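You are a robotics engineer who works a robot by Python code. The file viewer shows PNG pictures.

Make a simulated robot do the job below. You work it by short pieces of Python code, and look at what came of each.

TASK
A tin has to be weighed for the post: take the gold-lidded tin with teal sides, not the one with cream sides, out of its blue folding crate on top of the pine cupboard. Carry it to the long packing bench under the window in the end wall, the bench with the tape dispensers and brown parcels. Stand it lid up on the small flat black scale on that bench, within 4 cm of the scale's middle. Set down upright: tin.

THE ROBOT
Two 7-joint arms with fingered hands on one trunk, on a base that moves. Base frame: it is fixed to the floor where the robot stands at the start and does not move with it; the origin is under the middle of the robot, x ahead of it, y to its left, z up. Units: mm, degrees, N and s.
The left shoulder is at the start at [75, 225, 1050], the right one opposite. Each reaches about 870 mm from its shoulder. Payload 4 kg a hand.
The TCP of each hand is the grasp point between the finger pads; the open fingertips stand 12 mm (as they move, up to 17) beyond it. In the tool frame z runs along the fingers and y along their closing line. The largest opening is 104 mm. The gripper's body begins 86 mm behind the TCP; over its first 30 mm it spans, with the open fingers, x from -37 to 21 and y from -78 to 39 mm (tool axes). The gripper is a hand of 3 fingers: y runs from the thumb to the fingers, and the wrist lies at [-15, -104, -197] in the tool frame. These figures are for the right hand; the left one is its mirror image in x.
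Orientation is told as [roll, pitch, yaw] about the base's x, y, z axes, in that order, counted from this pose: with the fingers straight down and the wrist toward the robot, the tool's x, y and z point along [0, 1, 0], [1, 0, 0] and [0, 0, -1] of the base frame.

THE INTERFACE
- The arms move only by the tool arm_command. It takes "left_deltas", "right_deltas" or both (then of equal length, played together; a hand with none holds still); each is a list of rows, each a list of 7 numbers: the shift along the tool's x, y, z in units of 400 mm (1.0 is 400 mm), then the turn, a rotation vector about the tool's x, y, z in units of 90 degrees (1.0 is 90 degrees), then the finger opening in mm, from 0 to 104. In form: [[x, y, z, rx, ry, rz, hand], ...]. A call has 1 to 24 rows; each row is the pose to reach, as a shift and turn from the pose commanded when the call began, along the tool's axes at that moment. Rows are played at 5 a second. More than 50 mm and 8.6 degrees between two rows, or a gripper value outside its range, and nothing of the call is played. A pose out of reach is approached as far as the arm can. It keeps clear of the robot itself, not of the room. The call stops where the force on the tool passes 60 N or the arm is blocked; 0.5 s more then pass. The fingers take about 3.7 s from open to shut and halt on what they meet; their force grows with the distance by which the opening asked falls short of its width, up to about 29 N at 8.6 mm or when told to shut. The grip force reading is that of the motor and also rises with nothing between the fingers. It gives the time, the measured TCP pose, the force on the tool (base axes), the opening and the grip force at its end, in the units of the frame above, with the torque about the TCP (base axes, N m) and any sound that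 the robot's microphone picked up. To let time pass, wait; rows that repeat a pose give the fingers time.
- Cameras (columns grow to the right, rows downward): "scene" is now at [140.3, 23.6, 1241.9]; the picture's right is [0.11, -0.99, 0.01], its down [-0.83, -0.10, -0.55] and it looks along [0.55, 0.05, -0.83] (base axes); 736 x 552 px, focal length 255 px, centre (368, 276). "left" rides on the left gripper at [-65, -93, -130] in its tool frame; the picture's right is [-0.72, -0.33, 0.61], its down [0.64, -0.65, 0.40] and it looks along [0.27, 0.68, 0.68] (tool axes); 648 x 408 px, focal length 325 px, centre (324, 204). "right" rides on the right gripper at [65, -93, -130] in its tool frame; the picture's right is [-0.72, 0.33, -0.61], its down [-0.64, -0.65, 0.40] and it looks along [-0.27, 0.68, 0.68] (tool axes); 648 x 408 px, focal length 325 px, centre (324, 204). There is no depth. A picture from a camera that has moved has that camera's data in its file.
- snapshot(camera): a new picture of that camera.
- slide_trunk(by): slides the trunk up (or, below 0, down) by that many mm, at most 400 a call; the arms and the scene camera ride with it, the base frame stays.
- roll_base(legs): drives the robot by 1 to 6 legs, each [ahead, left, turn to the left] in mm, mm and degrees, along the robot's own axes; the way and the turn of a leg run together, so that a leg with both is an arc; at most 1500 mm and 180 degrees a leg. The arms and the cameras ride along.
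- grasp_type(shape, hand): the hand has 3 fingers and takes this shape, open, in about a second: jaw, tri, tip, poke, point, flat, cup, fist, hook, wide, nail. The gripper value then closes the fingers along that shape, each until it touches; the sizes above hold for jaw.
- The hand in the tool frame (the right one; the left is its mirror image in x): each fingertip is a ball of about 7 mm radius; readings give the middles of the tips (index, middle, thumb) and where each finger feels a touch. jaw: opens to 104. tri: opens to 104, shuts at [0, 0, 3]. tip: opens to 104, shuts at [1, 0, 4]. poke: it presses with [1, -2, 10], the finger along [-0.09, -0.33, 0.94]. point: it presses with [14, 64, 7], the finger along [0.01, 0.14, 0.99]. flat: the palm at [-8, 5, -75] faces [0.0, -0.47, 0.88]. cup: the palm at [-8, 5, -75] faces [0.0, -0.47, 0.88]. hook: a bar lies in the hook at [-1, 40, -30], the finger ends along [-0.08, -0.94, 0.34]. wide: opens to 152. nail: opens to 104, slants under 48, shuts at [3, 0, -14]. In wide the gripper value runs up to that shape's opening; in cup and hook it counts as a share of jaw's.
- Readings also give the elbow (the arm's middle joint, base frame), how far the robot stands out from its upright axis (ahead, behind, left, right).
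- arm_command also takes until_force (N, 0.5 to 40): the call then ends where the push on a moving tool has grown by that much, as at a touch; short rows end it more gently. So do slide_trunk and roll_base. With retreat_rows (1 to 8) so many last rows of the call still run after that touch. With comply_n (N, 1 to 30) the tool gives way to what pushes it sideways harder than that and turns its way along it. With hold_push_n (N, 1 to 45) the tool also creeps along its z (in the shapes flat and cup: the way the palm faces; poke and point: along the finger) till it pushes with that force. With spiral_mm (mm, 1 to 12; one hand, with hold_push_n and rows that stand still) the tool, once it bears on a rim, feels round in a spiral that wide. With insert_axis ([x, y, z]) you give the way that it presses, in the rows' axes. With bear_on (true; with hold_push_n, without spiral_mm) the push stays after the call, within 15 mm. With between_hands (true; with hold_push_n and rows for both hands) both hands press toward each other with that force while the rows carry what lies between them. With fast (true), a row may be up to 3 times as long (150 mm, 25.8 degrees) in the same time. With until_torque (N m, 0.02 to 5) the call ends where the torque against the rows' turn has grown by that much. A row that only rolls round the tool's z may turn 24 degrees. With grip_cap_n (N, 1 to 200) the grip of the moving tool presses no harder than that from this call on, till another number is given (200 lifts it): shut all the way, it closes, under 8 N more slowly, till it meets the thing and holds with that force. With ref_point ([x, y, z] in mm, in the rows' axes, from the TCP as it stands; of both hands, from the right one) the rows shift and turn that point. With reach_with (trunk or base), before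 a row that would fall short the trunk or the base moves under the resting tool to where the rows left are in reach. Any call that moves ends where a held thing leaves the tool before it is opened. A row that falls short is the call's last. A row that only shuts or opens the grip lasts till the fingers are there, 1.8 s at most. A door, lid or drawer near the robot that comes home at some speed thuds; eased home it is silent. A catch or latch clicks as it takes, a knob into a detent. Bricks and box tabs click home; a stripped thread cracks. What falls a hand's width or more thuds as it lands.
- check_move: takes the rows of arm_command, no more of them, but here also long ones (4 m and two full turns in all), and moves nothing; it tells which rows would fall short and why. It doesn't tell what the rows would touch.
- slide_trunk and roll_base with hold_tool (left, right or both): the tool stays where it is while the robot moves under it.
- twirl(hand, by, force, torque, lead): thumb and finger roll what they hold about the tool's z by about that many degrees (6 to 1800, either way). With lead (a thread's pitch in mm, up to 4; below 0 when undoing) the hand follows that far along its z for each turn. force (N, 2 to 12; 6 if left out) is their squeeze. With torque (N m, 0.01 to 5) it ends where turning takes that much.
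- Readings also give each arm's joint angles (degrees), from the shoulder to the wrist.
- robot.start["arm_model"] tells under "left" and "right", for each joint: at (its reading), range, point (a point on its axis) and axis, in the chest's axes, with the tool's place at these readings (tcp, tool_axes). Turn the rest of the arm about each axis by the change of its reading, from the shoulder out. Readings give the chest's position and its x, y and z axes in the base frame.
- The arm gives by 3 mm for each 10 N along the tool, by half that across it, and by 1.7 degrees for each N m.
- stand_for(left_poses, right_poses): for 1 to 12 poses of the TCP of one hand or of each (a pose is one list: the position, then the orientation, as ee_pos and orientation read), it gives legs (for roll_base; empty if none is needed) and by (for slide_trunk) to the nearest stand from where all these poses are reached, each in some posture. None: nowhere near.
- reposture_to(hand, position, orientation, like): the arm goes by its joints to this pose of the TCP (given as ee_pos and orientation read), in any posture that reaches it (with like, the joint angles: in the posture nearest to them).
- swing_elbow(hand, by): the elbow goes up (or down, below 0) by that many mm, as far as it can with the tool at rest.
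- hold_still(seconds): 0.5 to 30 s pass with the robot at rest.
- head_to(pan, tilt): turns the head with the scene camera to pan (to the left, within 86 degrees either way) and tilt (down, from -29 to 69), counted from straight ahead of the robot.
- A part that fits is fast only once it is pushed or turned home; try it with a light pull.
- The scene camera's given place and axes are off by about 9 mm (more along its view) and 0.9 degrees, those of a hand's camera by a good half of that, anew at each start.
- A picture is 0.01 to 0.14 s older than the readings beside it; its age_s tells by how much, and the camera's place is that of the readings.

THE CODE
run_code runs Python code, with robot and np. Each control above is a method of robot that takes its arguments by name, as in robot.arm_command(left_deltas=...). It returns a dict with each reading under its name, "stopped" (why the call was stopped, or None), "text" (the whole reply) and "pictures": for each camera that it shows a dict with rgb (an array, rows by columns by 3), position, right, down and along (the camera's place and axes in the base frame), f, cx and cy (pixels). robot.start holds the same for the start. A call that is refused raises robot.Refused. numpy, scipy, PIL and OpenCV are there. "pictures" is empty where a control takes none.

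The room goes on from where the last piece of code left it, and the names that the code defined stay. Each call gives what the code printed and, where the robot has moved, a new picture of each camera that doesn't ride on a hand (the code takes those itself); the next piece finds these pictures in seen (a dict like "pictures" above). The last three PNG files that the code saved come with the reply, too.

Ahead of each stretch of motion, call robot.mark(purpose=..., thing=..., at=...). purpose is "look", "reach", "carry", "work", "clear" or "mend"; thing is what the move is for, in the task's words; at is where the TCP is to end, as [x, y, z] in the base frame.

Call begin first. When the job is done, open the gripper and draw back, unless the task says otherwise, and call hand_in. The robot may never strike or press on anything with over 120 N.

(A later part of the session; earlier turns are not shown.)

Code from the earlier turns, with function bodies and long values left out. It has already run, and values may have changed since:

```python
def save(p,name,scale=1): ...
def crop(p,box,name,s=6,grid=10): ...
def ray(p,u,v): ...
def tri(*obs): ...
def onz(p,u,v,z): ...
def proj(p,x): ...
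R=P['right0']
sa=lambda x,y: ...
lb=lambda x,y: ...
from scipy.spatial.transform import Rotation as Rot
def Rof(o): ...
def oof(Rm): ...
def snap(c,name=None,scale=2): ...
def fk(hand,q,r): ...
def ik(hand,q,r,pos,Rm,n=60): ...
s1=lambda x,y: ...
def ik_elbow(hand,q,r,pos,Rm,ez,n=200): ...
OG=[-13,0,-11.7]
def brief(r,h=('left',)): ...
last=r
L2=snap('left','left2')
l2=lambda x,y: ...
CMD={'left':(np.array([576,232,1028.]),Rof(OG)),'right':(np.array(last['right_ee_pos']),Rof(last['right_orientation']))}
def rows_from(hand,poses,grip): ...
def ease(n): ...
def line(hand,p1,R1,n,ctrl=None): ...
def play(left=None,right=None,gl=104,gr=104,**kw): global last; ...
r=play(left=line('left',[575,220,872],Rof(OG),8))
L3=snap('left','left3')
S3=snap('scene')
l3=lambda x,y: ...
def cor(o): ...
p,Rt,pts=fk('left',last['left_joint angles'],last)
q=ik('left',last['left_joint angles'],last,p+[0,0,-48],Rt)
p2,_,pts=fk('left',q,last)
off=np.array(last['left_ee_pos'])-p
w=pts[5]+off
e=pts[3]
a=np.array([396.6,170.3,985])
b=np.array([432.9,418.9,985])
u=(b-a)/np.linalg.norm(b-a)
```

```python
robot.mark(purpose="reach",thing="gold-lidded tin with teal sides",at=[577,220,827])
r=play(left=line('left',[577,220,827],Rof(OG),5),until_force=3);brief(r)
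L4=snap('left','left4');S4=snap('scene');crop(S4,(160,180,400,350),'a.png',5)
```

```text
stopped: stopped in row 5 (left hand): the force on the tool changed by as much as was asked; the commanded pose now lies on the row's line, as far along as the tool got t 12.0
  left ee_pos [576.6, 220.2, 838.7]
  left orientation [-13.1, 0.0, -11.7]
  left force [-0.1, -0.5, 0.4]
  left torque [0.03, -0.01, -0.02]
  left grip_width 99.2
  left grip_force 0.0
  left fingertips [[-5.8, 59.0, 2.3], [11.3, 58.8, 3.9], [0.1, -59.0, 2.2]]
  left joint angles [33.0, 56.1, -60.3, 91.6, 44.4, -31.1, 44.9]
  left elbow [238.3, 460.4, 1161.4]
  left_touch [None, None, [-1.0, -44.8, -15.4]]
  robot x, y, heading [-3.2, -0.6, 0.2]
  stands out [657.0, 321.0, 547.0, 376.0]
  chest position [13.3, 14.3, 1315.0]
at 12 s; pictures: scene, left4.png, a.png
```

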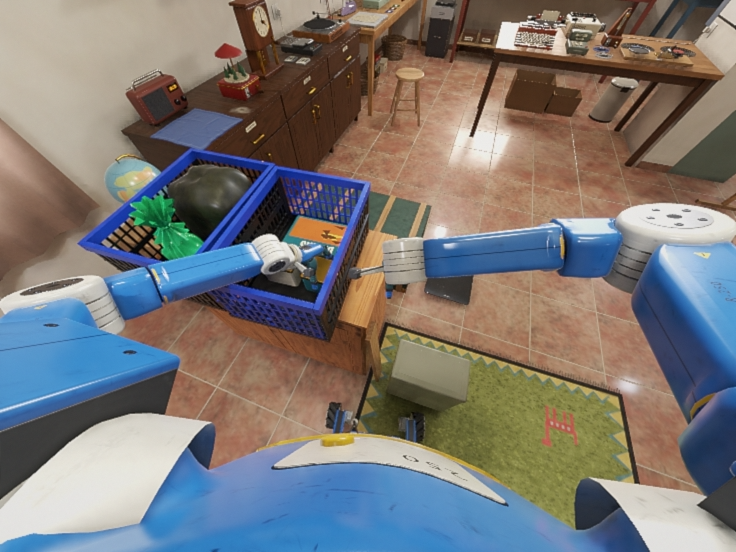

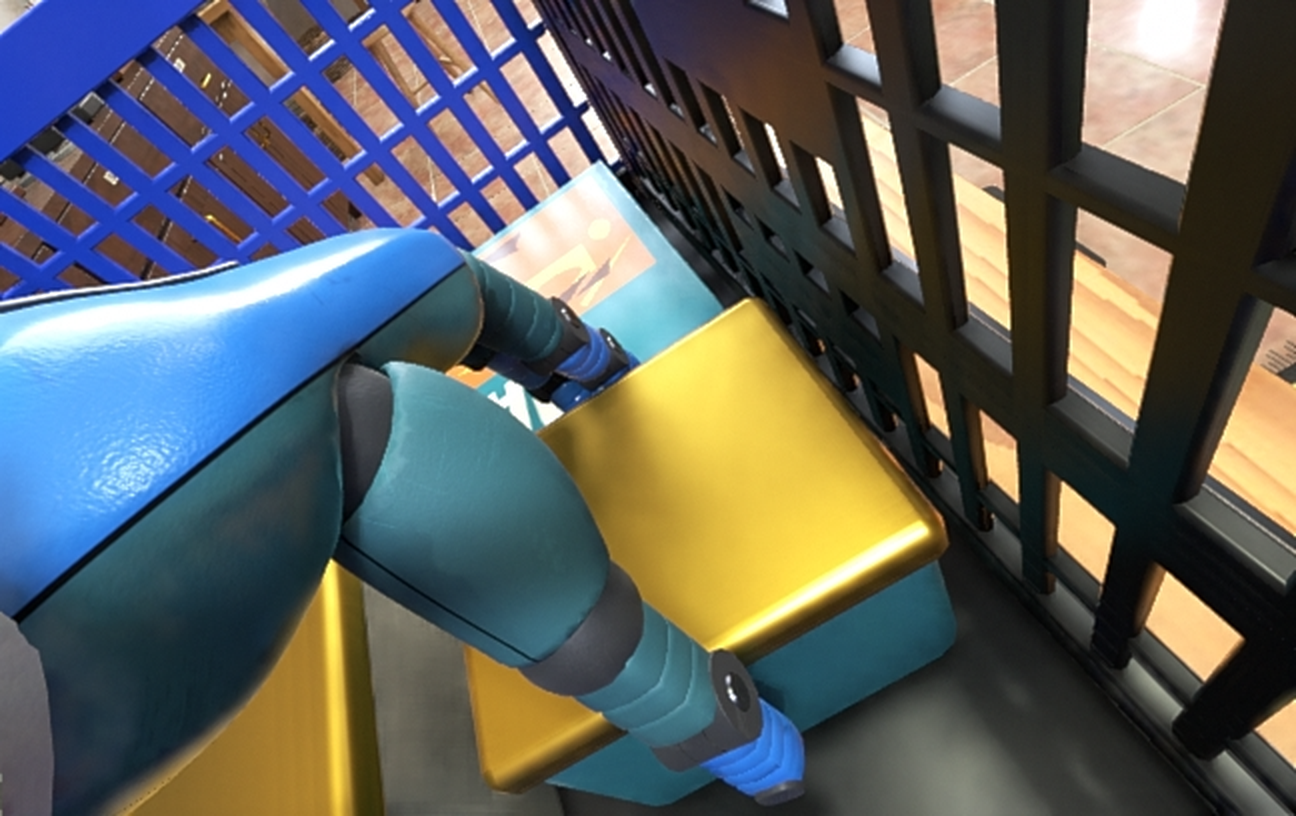

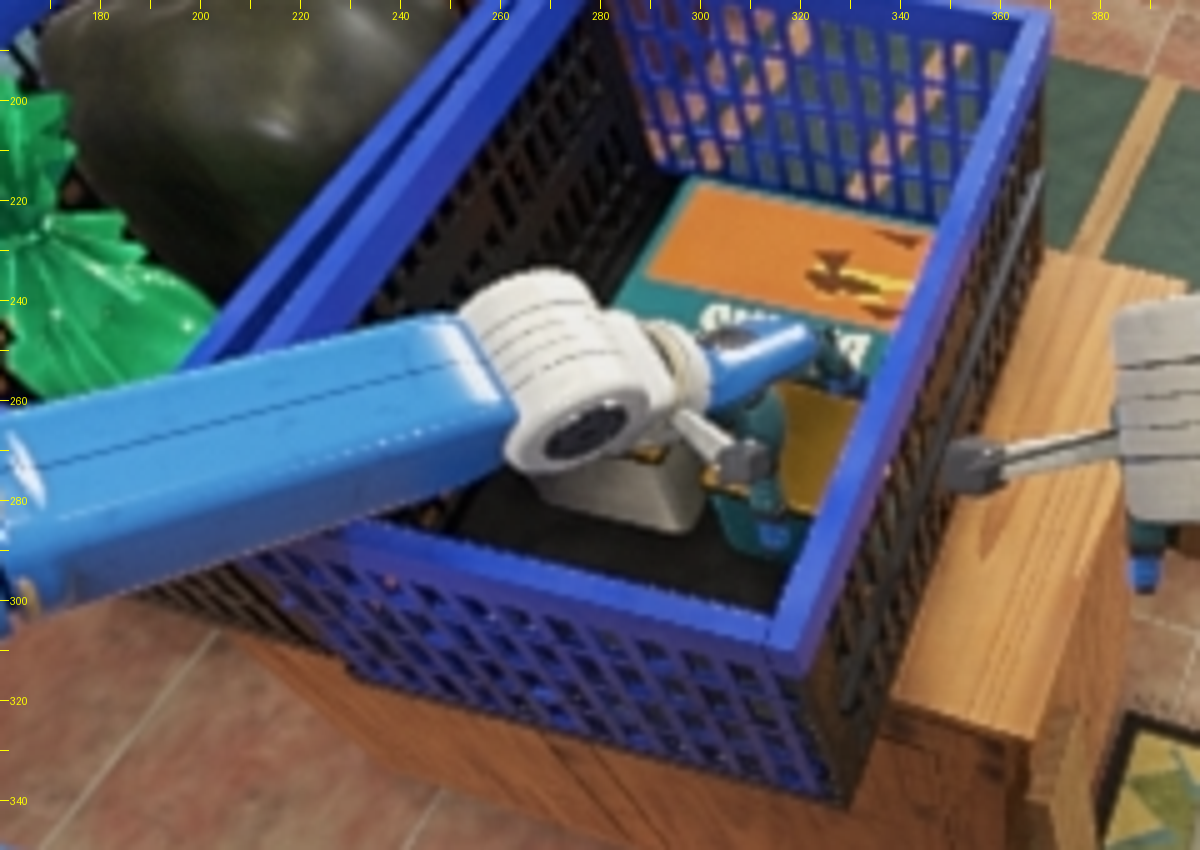

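```python
l4=lambda x,y:(L4,x/2,y/2)
pl=np.array(last['left_ee_pos']);Rl=Rof(last['left_orientation'])
for f in (lambda o:o,cor):
    a=tri(f(lb(1088,256)),f(l2(892,536)),f(l3(787,368)),f(l4(755,295)));print('FR',a,Rl.T@(a[0]-pl))
    a=tri(f(lb(1364,492)),f(l2(1013,699)),f(l3(955,590)),f(l4(938,525)));print('NR',a,Rl.T@(a[0]-pl))
    a=tri(f(lb(778,828)),f(l2(782,818)),f(l3(572,803)),f(l4(488,778)));print('NL',a,Rl.T@(a[0]-pl))
    for z in (847,850,853):
        cs=[onz(*f(l4(*q)),z) for q in [(755,295),(938,525),(488,778),(538,432)]]
        print(z,[(Rl.T@(c-pl)).round(1) for c in cs])
print(pl+Rl@np.array([-1,-44.8,-15.4]))
crop(L4,(220,130,500,408),'b.png',5)
```

```text
FR (array([606.2, 157.5, 851.6]), [1.3, 0.9, 1.1, 1.2]) [-5.68769729e+01  4.16997586e+01 -8.99377460e-03]
NR (array([525.2, 174.5, 849.5]), [1.6, 0.2, 1.3, 1.7]) [-56.18574009 -41.06467307   1.986262  ]
NL (array([547.9, 279.9, 849.7]), [3.1, 1.0, 0.9, 2.2]) [ 48.7765472  -40.2100962  -22.64457126]
847 [array([-57.5,  48. ,   4.8]), array([-56.5, -38.2,   4.6]), array([ 52.3, -36.7, -20.7]), array([ 17.6,  49. , -12.6])]
850 [array([-57.7,  44.8,   1.8]), array([-56.8, -39.4,   1.6]), array([ 49.5, -38. , -23.1]), array([ 15.7,  45.7, -15.3])]
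853 [array([-57.8,  41.6,  -1.2]), array([-56.9, -40.7,  -1.4]), array([ 46.9, -39.4, -25.6]), array([ 13.9,  42.6, -17.9])]
FR (array([604.1, 160.1, 851.3]), [1.8, 1.2, 0.6, 1.9]) [-54.74402579  39.11614374  -0.19733031]
NR (array([524.5, 176. , 847.5]), [1.9, 1.1, 1.0, 2.5]) [-54.44008521 -42.05430998   3.63347414]
NL (array([547.5, 282.5, 846.7]), [3.6, 0.6, 0.6, 2.9]) [ 51.8572198  -41.12903229 -20.28130809]
847 [array([-55.8,  45.7,   4.5]), array([-55.5, -39.4,   4.4]), array([ 52.8, -38.1, -20.8]), array([ 18.8,  46.6, -12.9])]
850 [array([-56.1,  42.5,   1.4]), array([-55.7, -40.6,   1.4]), array([ 50.2, -39.3, -23.3]), array([ 16.8,  43.4, -15.5])]
853 [array([-56.3,  39.5,  -1.6]), array([-55.8, -41.8,  -1.7]), array([ 47.6, -40.5, -25.8]), array([ 14.9,  40.3, -18.2])]
[533.24112302 231.74904015 853.9258812 ]
at 12 s; pictures: b.png
```

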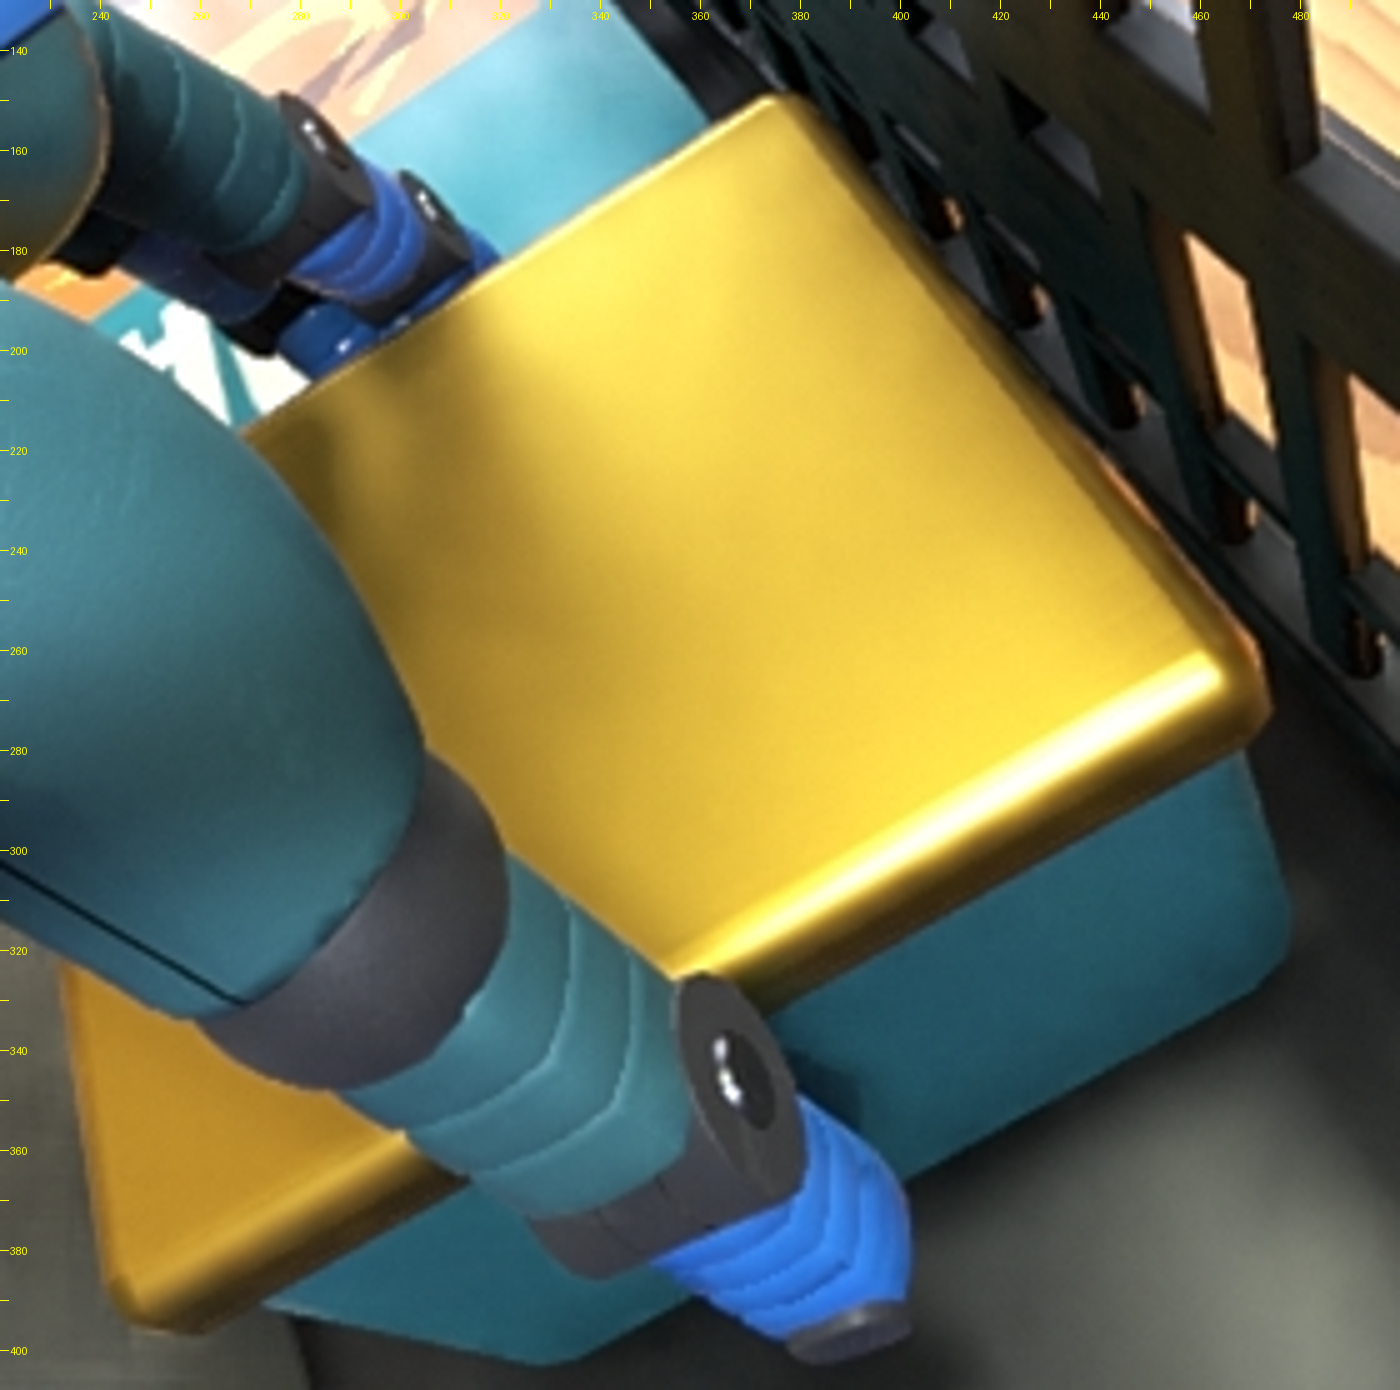

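```python
r=play(left=[CMD['left']]*3,gl=70);brief(r)
L5=snap('left','left5')
```

```text
stopped: None t 13.4
  left ee_pos [575.5, 218.5, 838.8]
  left orientation [-13.1, 0.0, -11.7]
  left force [-1.2, 0.4, -0.7]
  left torque [-0.01, 0.03, 0.0]
  left grip_width 82.1
  left grip_force 28.9
  left fingertips [[-5.9, 48.5, 4.1], [10.2, 47.8, 3.9], [0.1, -47.2, 2.9]]
  left joint angles [32.9, 56.1, -60.2, 91.8, 44.3, -31.4, 45.1]
  left elbow [238.3, 460.4, 1161.4]
  left_touch [[-6.2, 44.5, 2.0], [10.1, 44.1, 4.6], [-0.2, -43.5, -2.5]]
  robot x, y, heading [-3.2, -0.7, 0.2]
  stands out [653.0, 321.0, 547.0, 376.0]
  chest position [13.3, 14.0, 1315.0]
at 13 s; pictures: scene, left5.png
```

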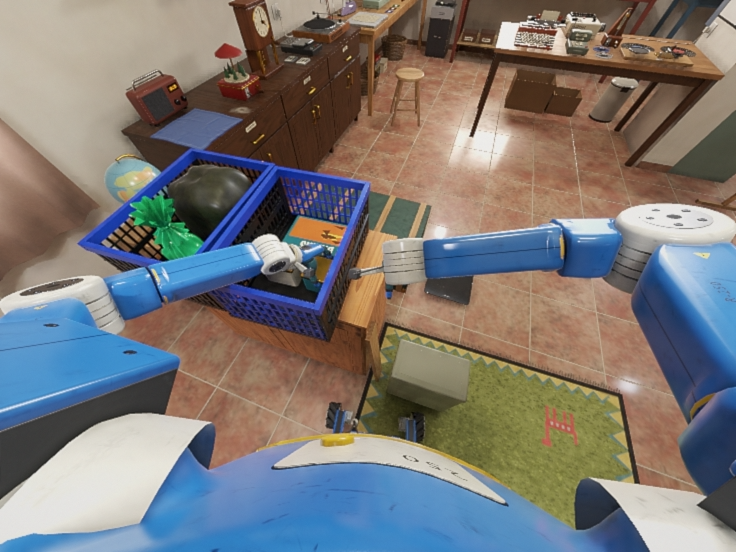

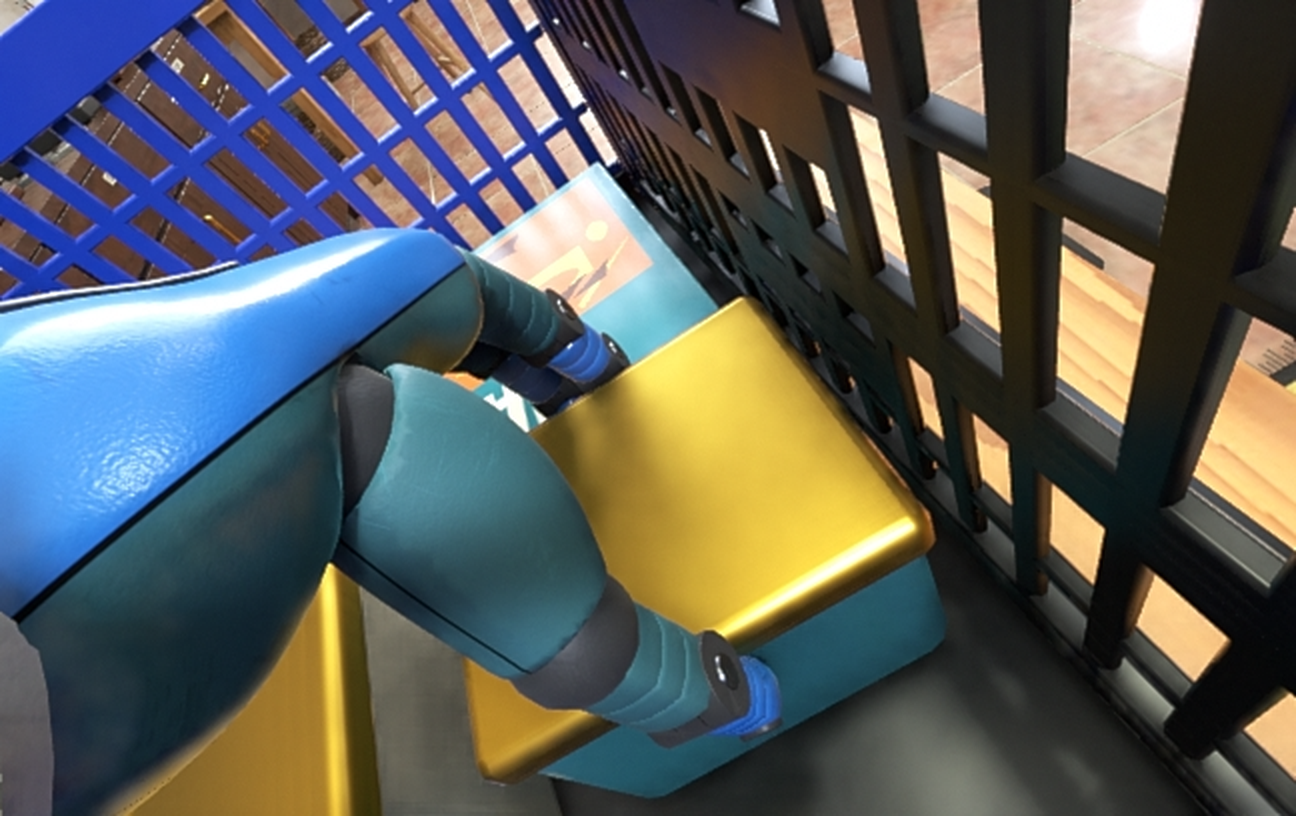

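```python
GRASP=(np.array(last['left_ee_pos']),list(last['left_orientation']))
robot.mark(purpose="carry",thing="gold-lidded tin with teal sides",at=[570,250,1120])
r=play(left=line('left',[577,225,875],Rof(OG),4),gl=70);brief(r)
L6=snap('left','left6')
```

```text
stopped: None t 14.8
  left ee_pos [576.9, 223.3, 873.7]
  left orientation [-13.2, 0.0, -11.7]
  left force [-0.6, 0.4, -1.8]
  left torque [0.01, 0.03, 0.01]
  left grip_width 82.1
  left grip_force 28.2
  left fingertips [[-5.9, 48.5, 4.1], [10.2, 47.8, 3.9], [0.1, -47.2, 2.9]]
  left joint angles [34.4, 60.1, -59.1, 96.9, 46.9, -34.2, 45.6]
  left elbow [237.1, 473.7, 1181.3]
  left_touch [[-6.5, 44.9, 1.9], [11.2, 43.6, 4.3], [0.0, -43.4, -1.9]]
  robot x, y, heading [-3.2, -0.6, 0.2]
  stands out [654.0, 321.0, 560.0, 376.0]
  chest position [13.8, 14.3, 1315.0]
at 15 s; pictures: scene, left6.png
```

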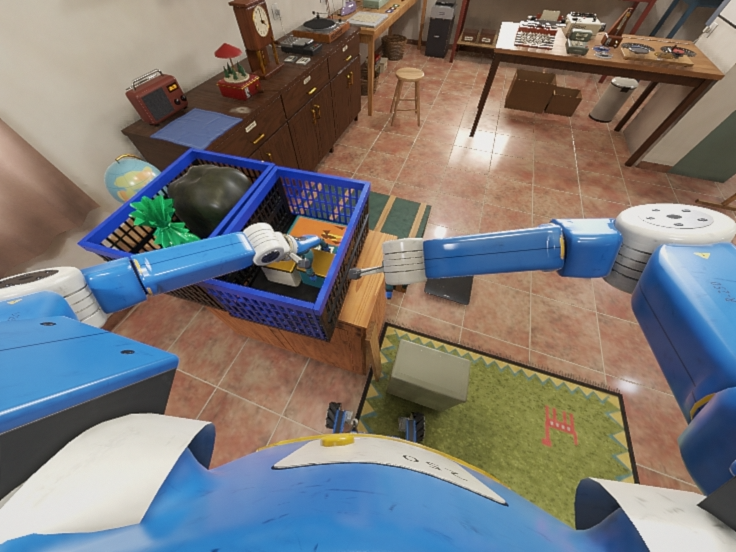

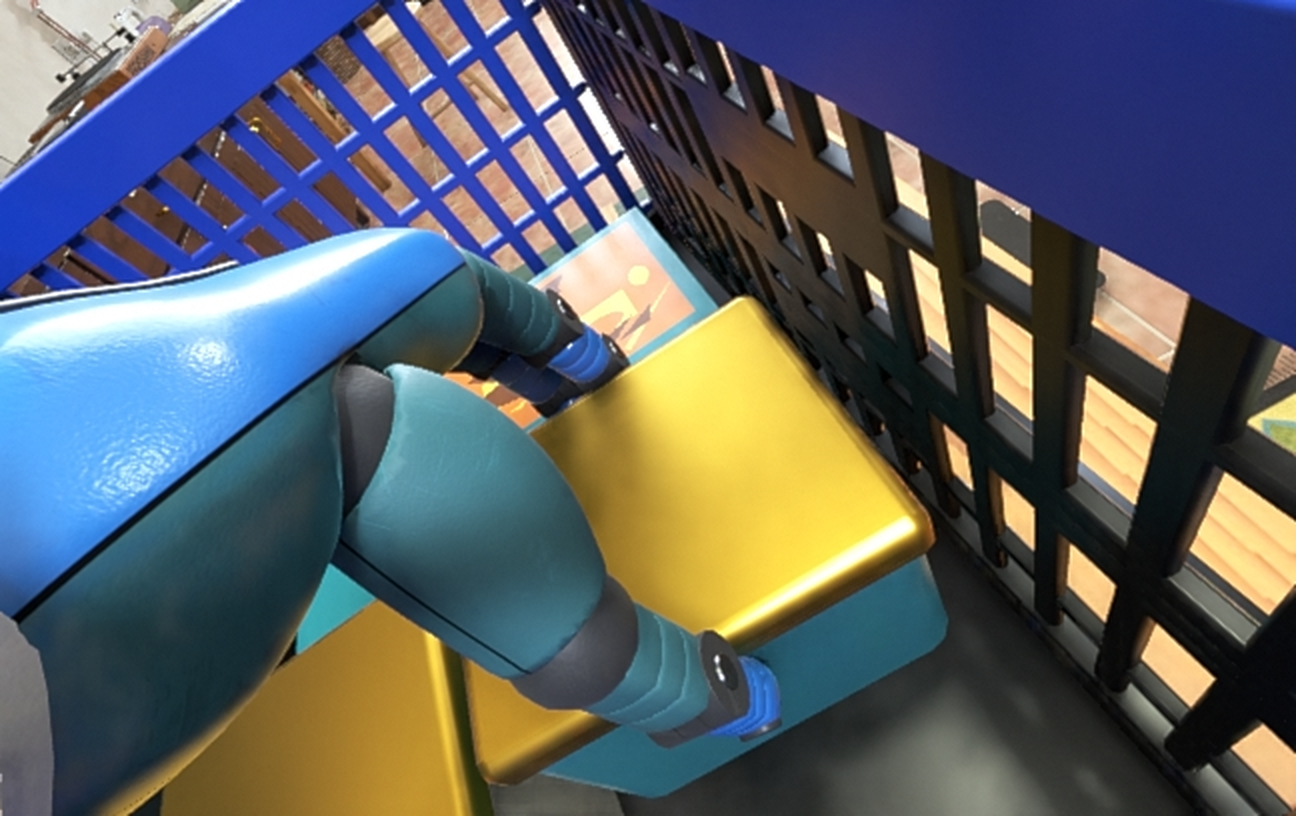

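```python
robot.mark(purpose="carry",thing="gold-lidded tin with teal sides",at=[545,245,1110])
r=play(left=line('left',[545,245,1110],Rof(OG),9,ctrl=[[578,230,980],[578,245,1070]]),gl=70);brief(r)
L7=snap('left','left7')
robot.mark(purpose="look",thing="long packing bench under the window",at=[545,245,1110])
r=robot.head_to(pan=-86,tilt=25);last=r
S5=snap('scene','scene5');print({k:v for k,v in S5.items() if k!='rgb'})
```

```text
stopped: None t 17.1
  left ee_pos [543.3, 243.1, 1110.2]
  left orientation [-13.2, 0.0, -11.8]
  left force [0.4, 0.2, -2.9]
  left torque [0.02, 0.04, -0.04]
  left grip_width 82.1
  left grip_force 29.2
  left fingertips [[-5.9, 48.5, 4.1], [10.2, 47.8, 3.9], [0.1, -47.2, 2.9]]
  left joint angles [47.9, 85.4, -48.8, 121.5, 73.5, -49.5, 46.3]
  left elbow [204.3, 525.4, 1327.0]
  left_touch [[-6.2, 44.9, 1.8], [11.0, 44.1, 3.3], [0.1, -43.0, -1.9]]
  robot x, y, heading [-3.2, -0.6, 0.2]
  stands out [621.0, 321.0, 608.0, 376.0]
  chest position [13.6, 14.6, 1314.4]
{'position': array([  73.8,  -85. , 1554. ]), 'right': array([-0.9973, -0.0723,  0.0114]), 'down': array([-0.0401,  0.4102, -0.9111]), 'along': array([ 0.0612, -0.9091, -0.412 ]), 'f': 255.4, 'cx': 368.0, 'cy': 276.0, 'age_s': 0.04}
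at 19 s; pictures: scene, left7.png, scene5.png
```

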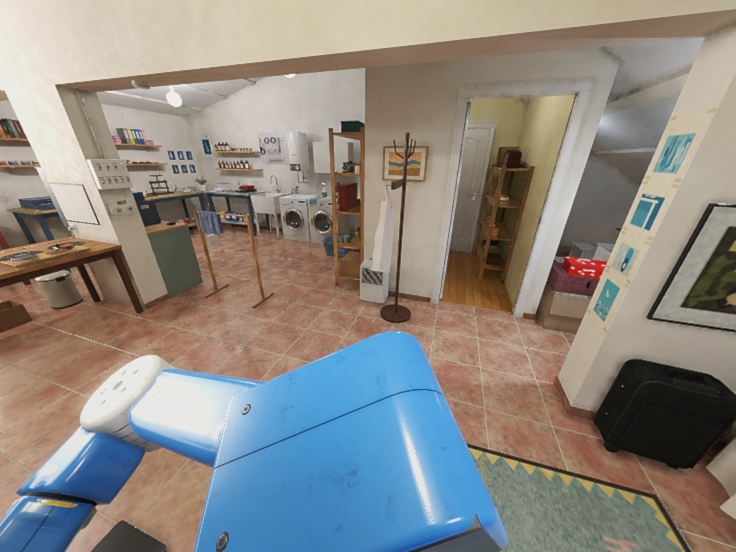

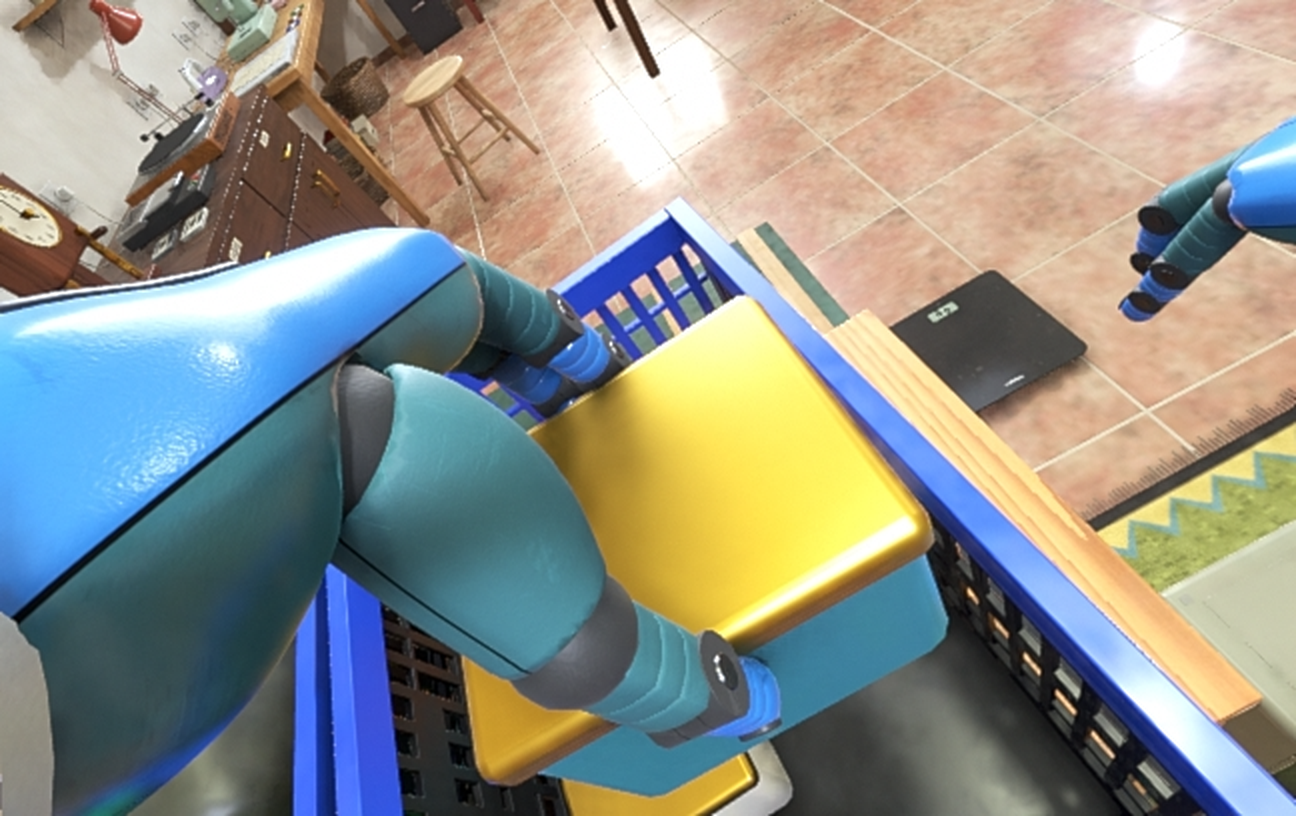

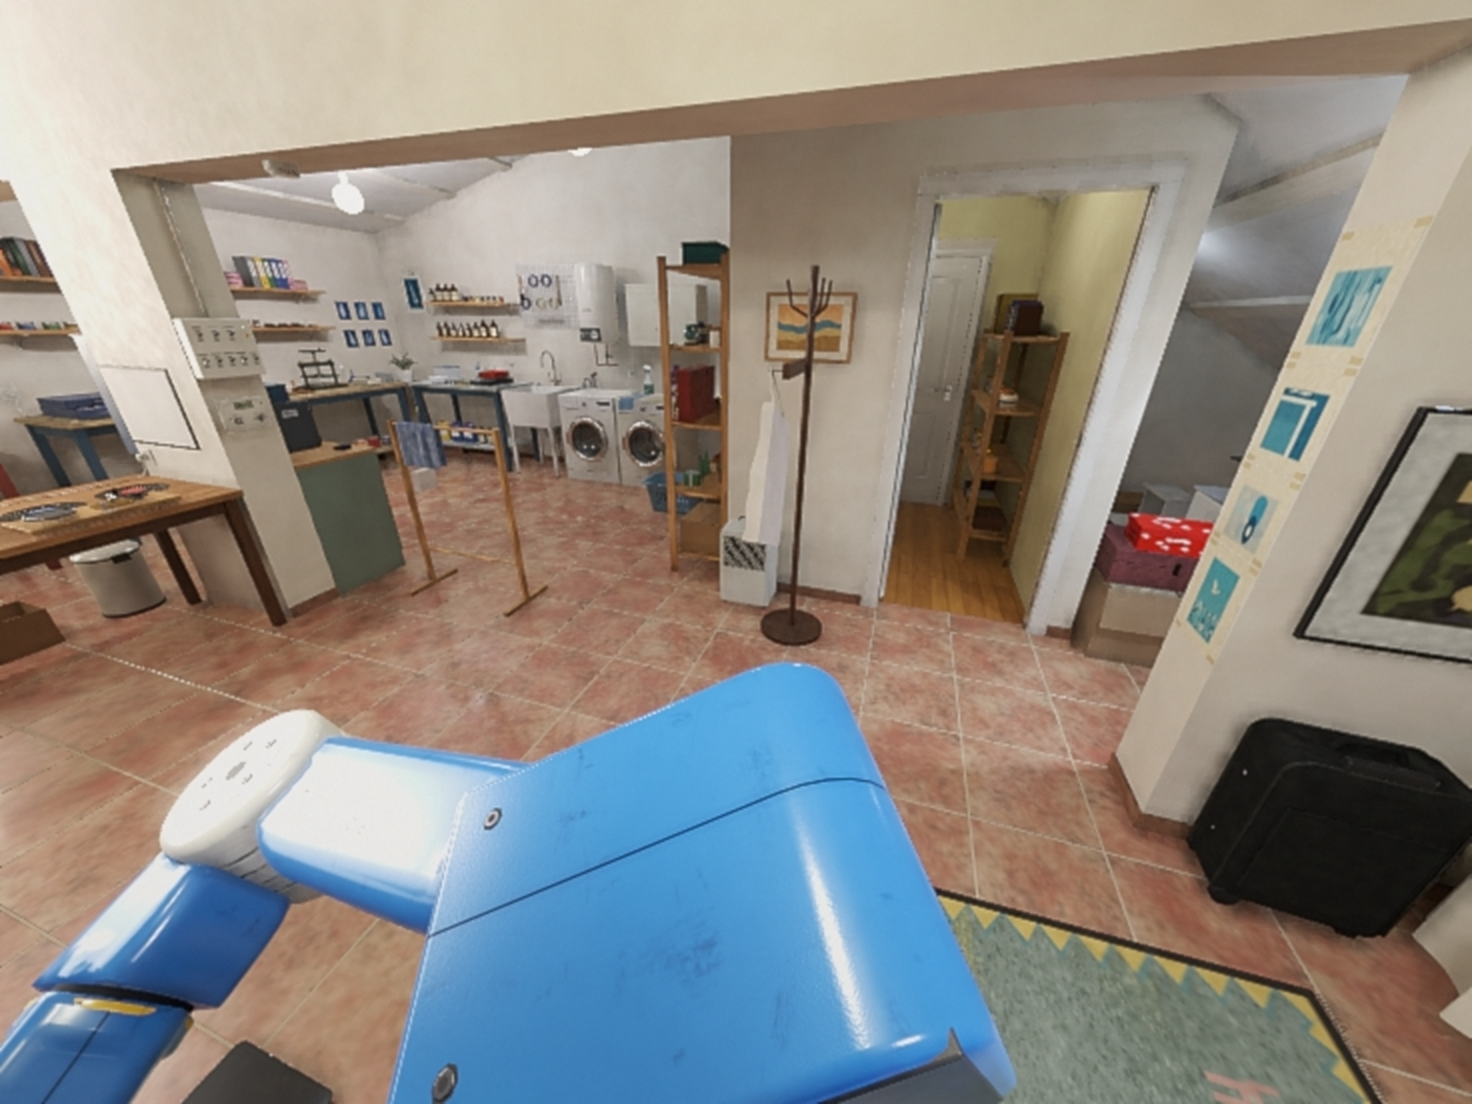

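```python
r=robot.head_to(pan=-12,tilt=28);last=r
S6=snap('scene','scene6');print({k:v for k,v in S6.items() if k!='rgb'})
crop(R,(400,0,648,180),'b.png',6)
crop(S6,(230,90,560,300),'a.png',5)
```

```text
{'position': array([ 166.5,   -3. , 1546.7]), 'right': array([-0.2094, -0.9777,  0.0139]), 'down': array([-0.4673,  0.0876, -0.8798]), 'along': array([ 0.859 , -0.1907, -0.4752]), 'f': 255.4, 'cx': 368.0, 'cy': 276.0, 'age_s': 0.025}
at 21 s; pictures: scene, scene6.png, b.png, a.png
```

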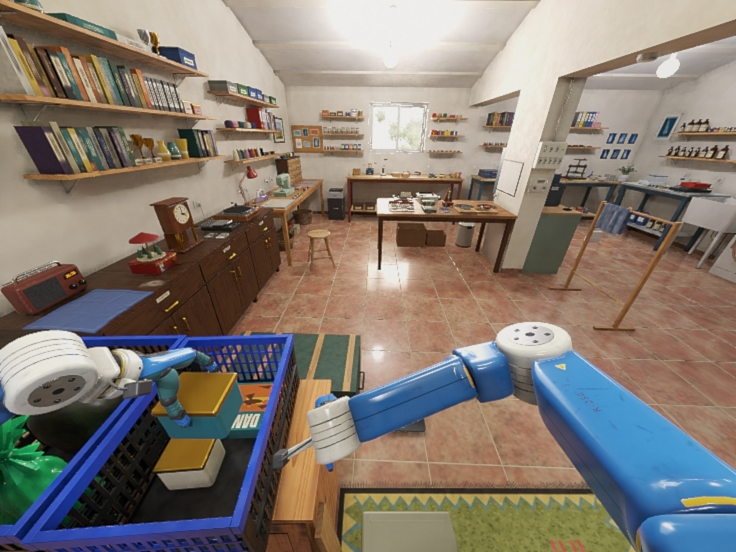

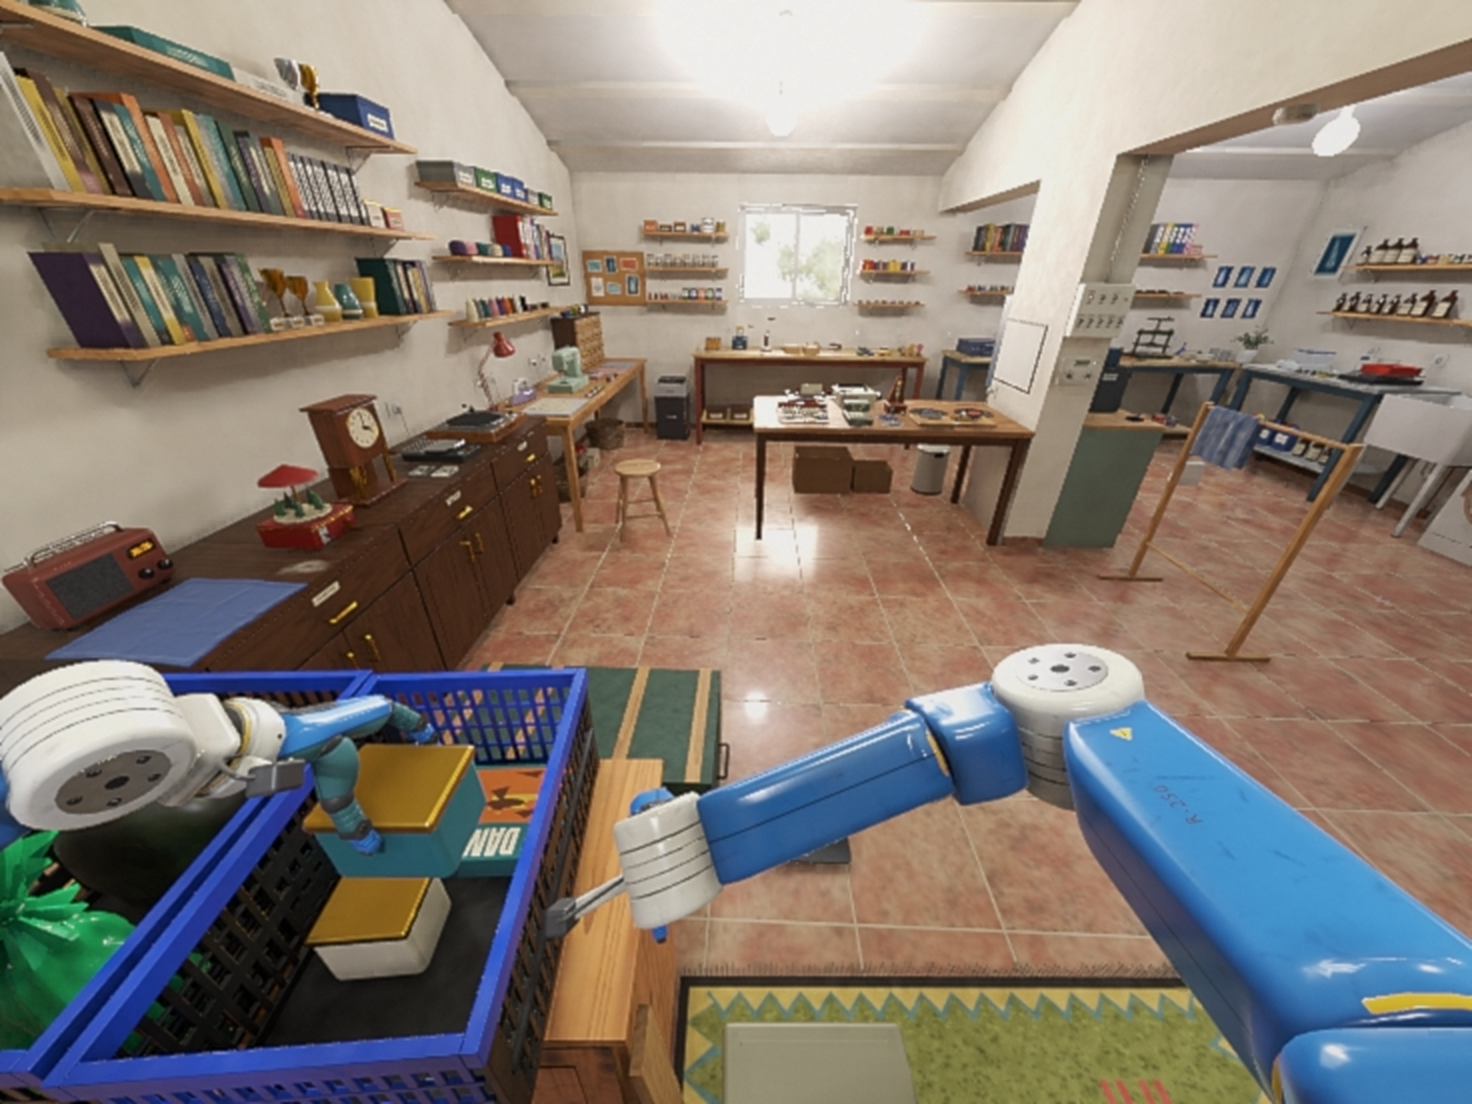

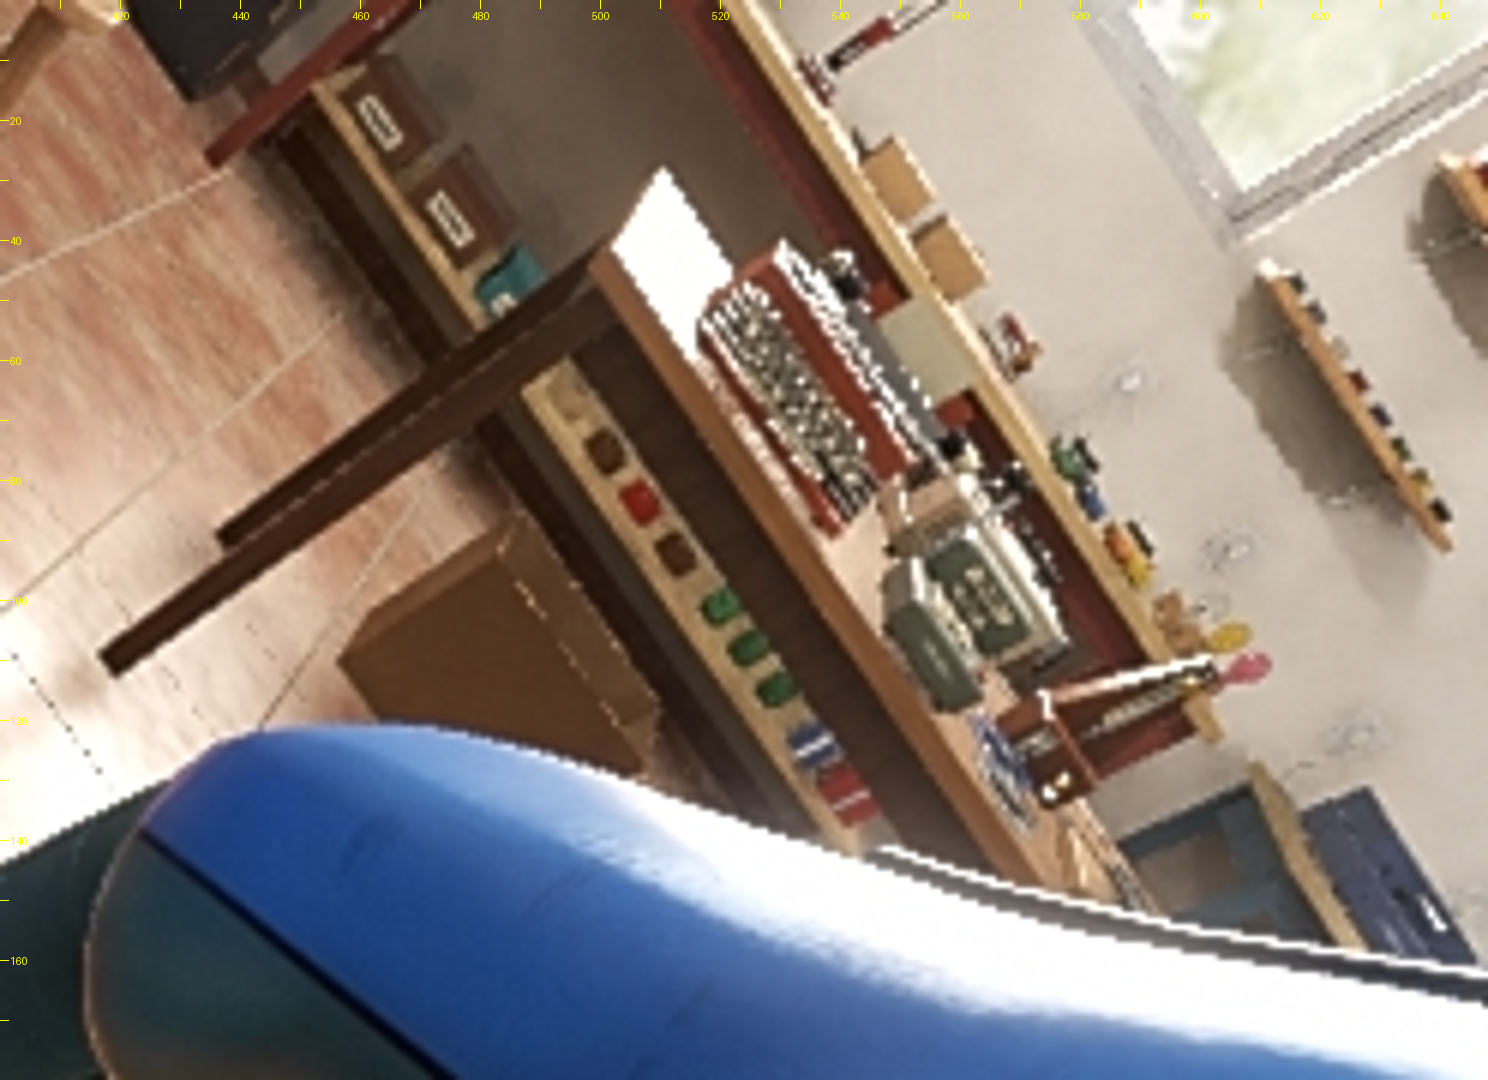

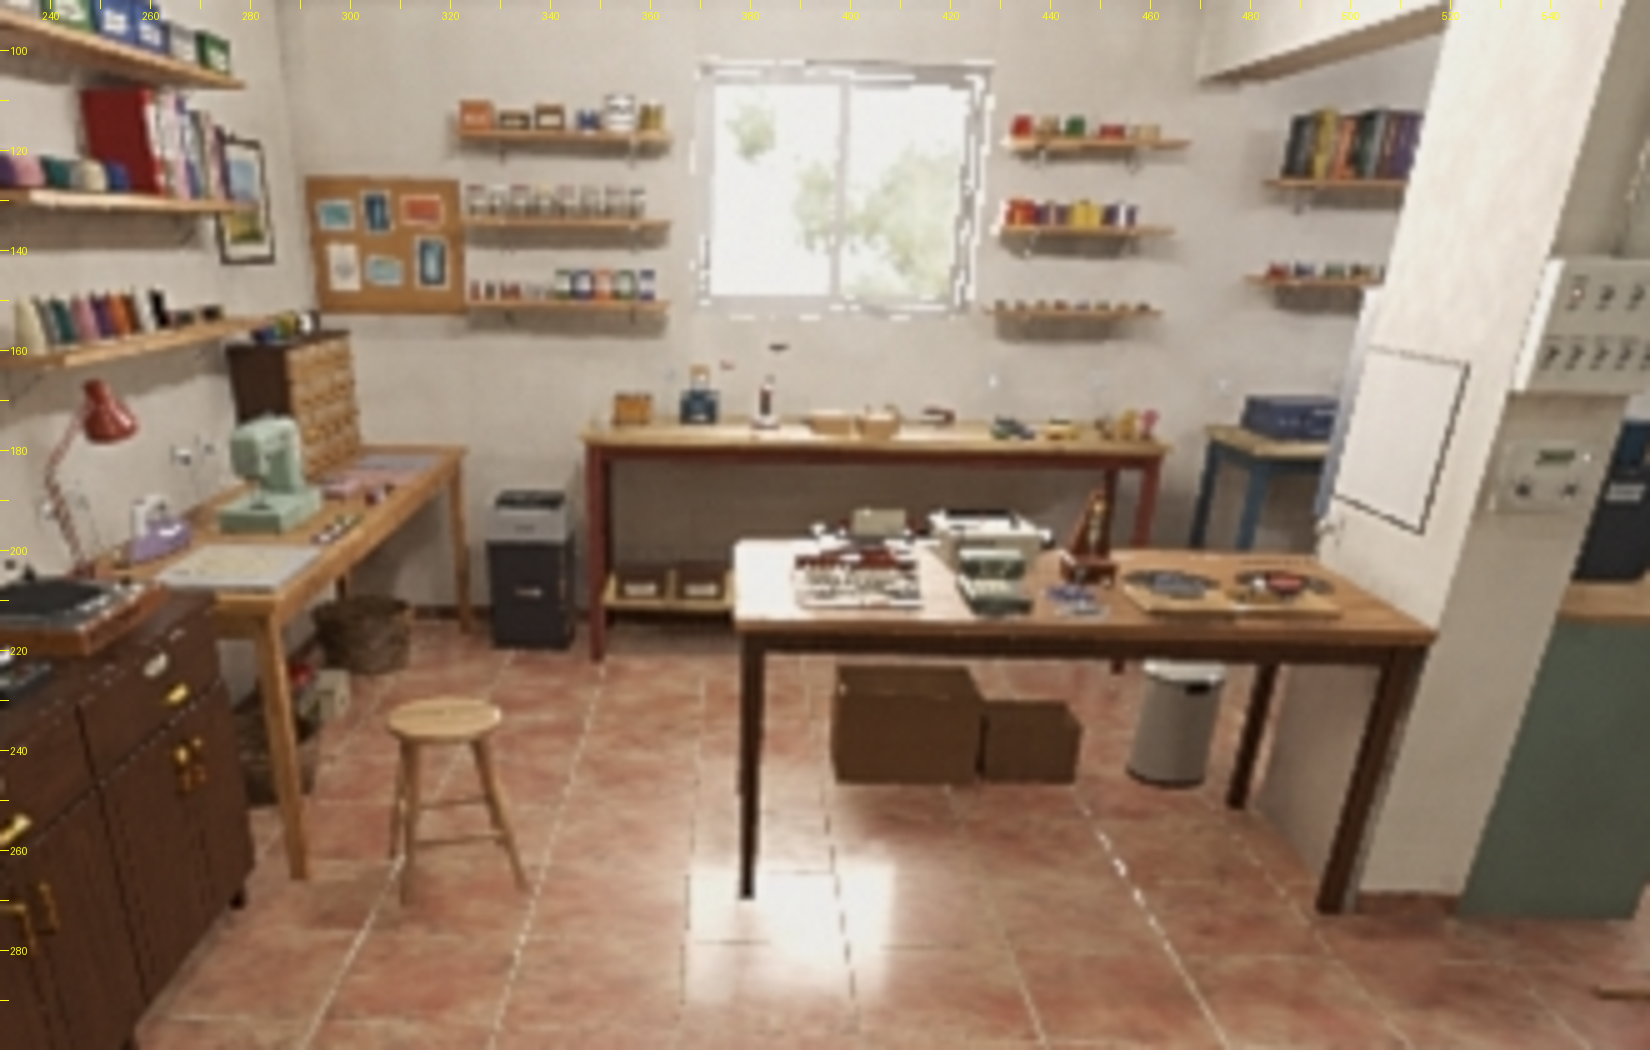

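```python
r=robot.head_to(pan=86,tilt=28);last=r
S7=snap('scene','scene7');print({k:v for k,v in S7.items() if k!='rgb'})
```

```text
{'position': array([  73.5,  120.8, 1546.1]), 'right': array([ 0.9974, -0.0711, -0.0097]), 'down': array([-0.0425, -0.4779, -0.8774]), 'along': array([ 0.0577,  0.8755, -0.4797]), 'f': 255.4, 'cx': 368.0, 'cy': 276.0, 'age_s': 0.023}
at 23 s; pictures: scene, scene7.png
```

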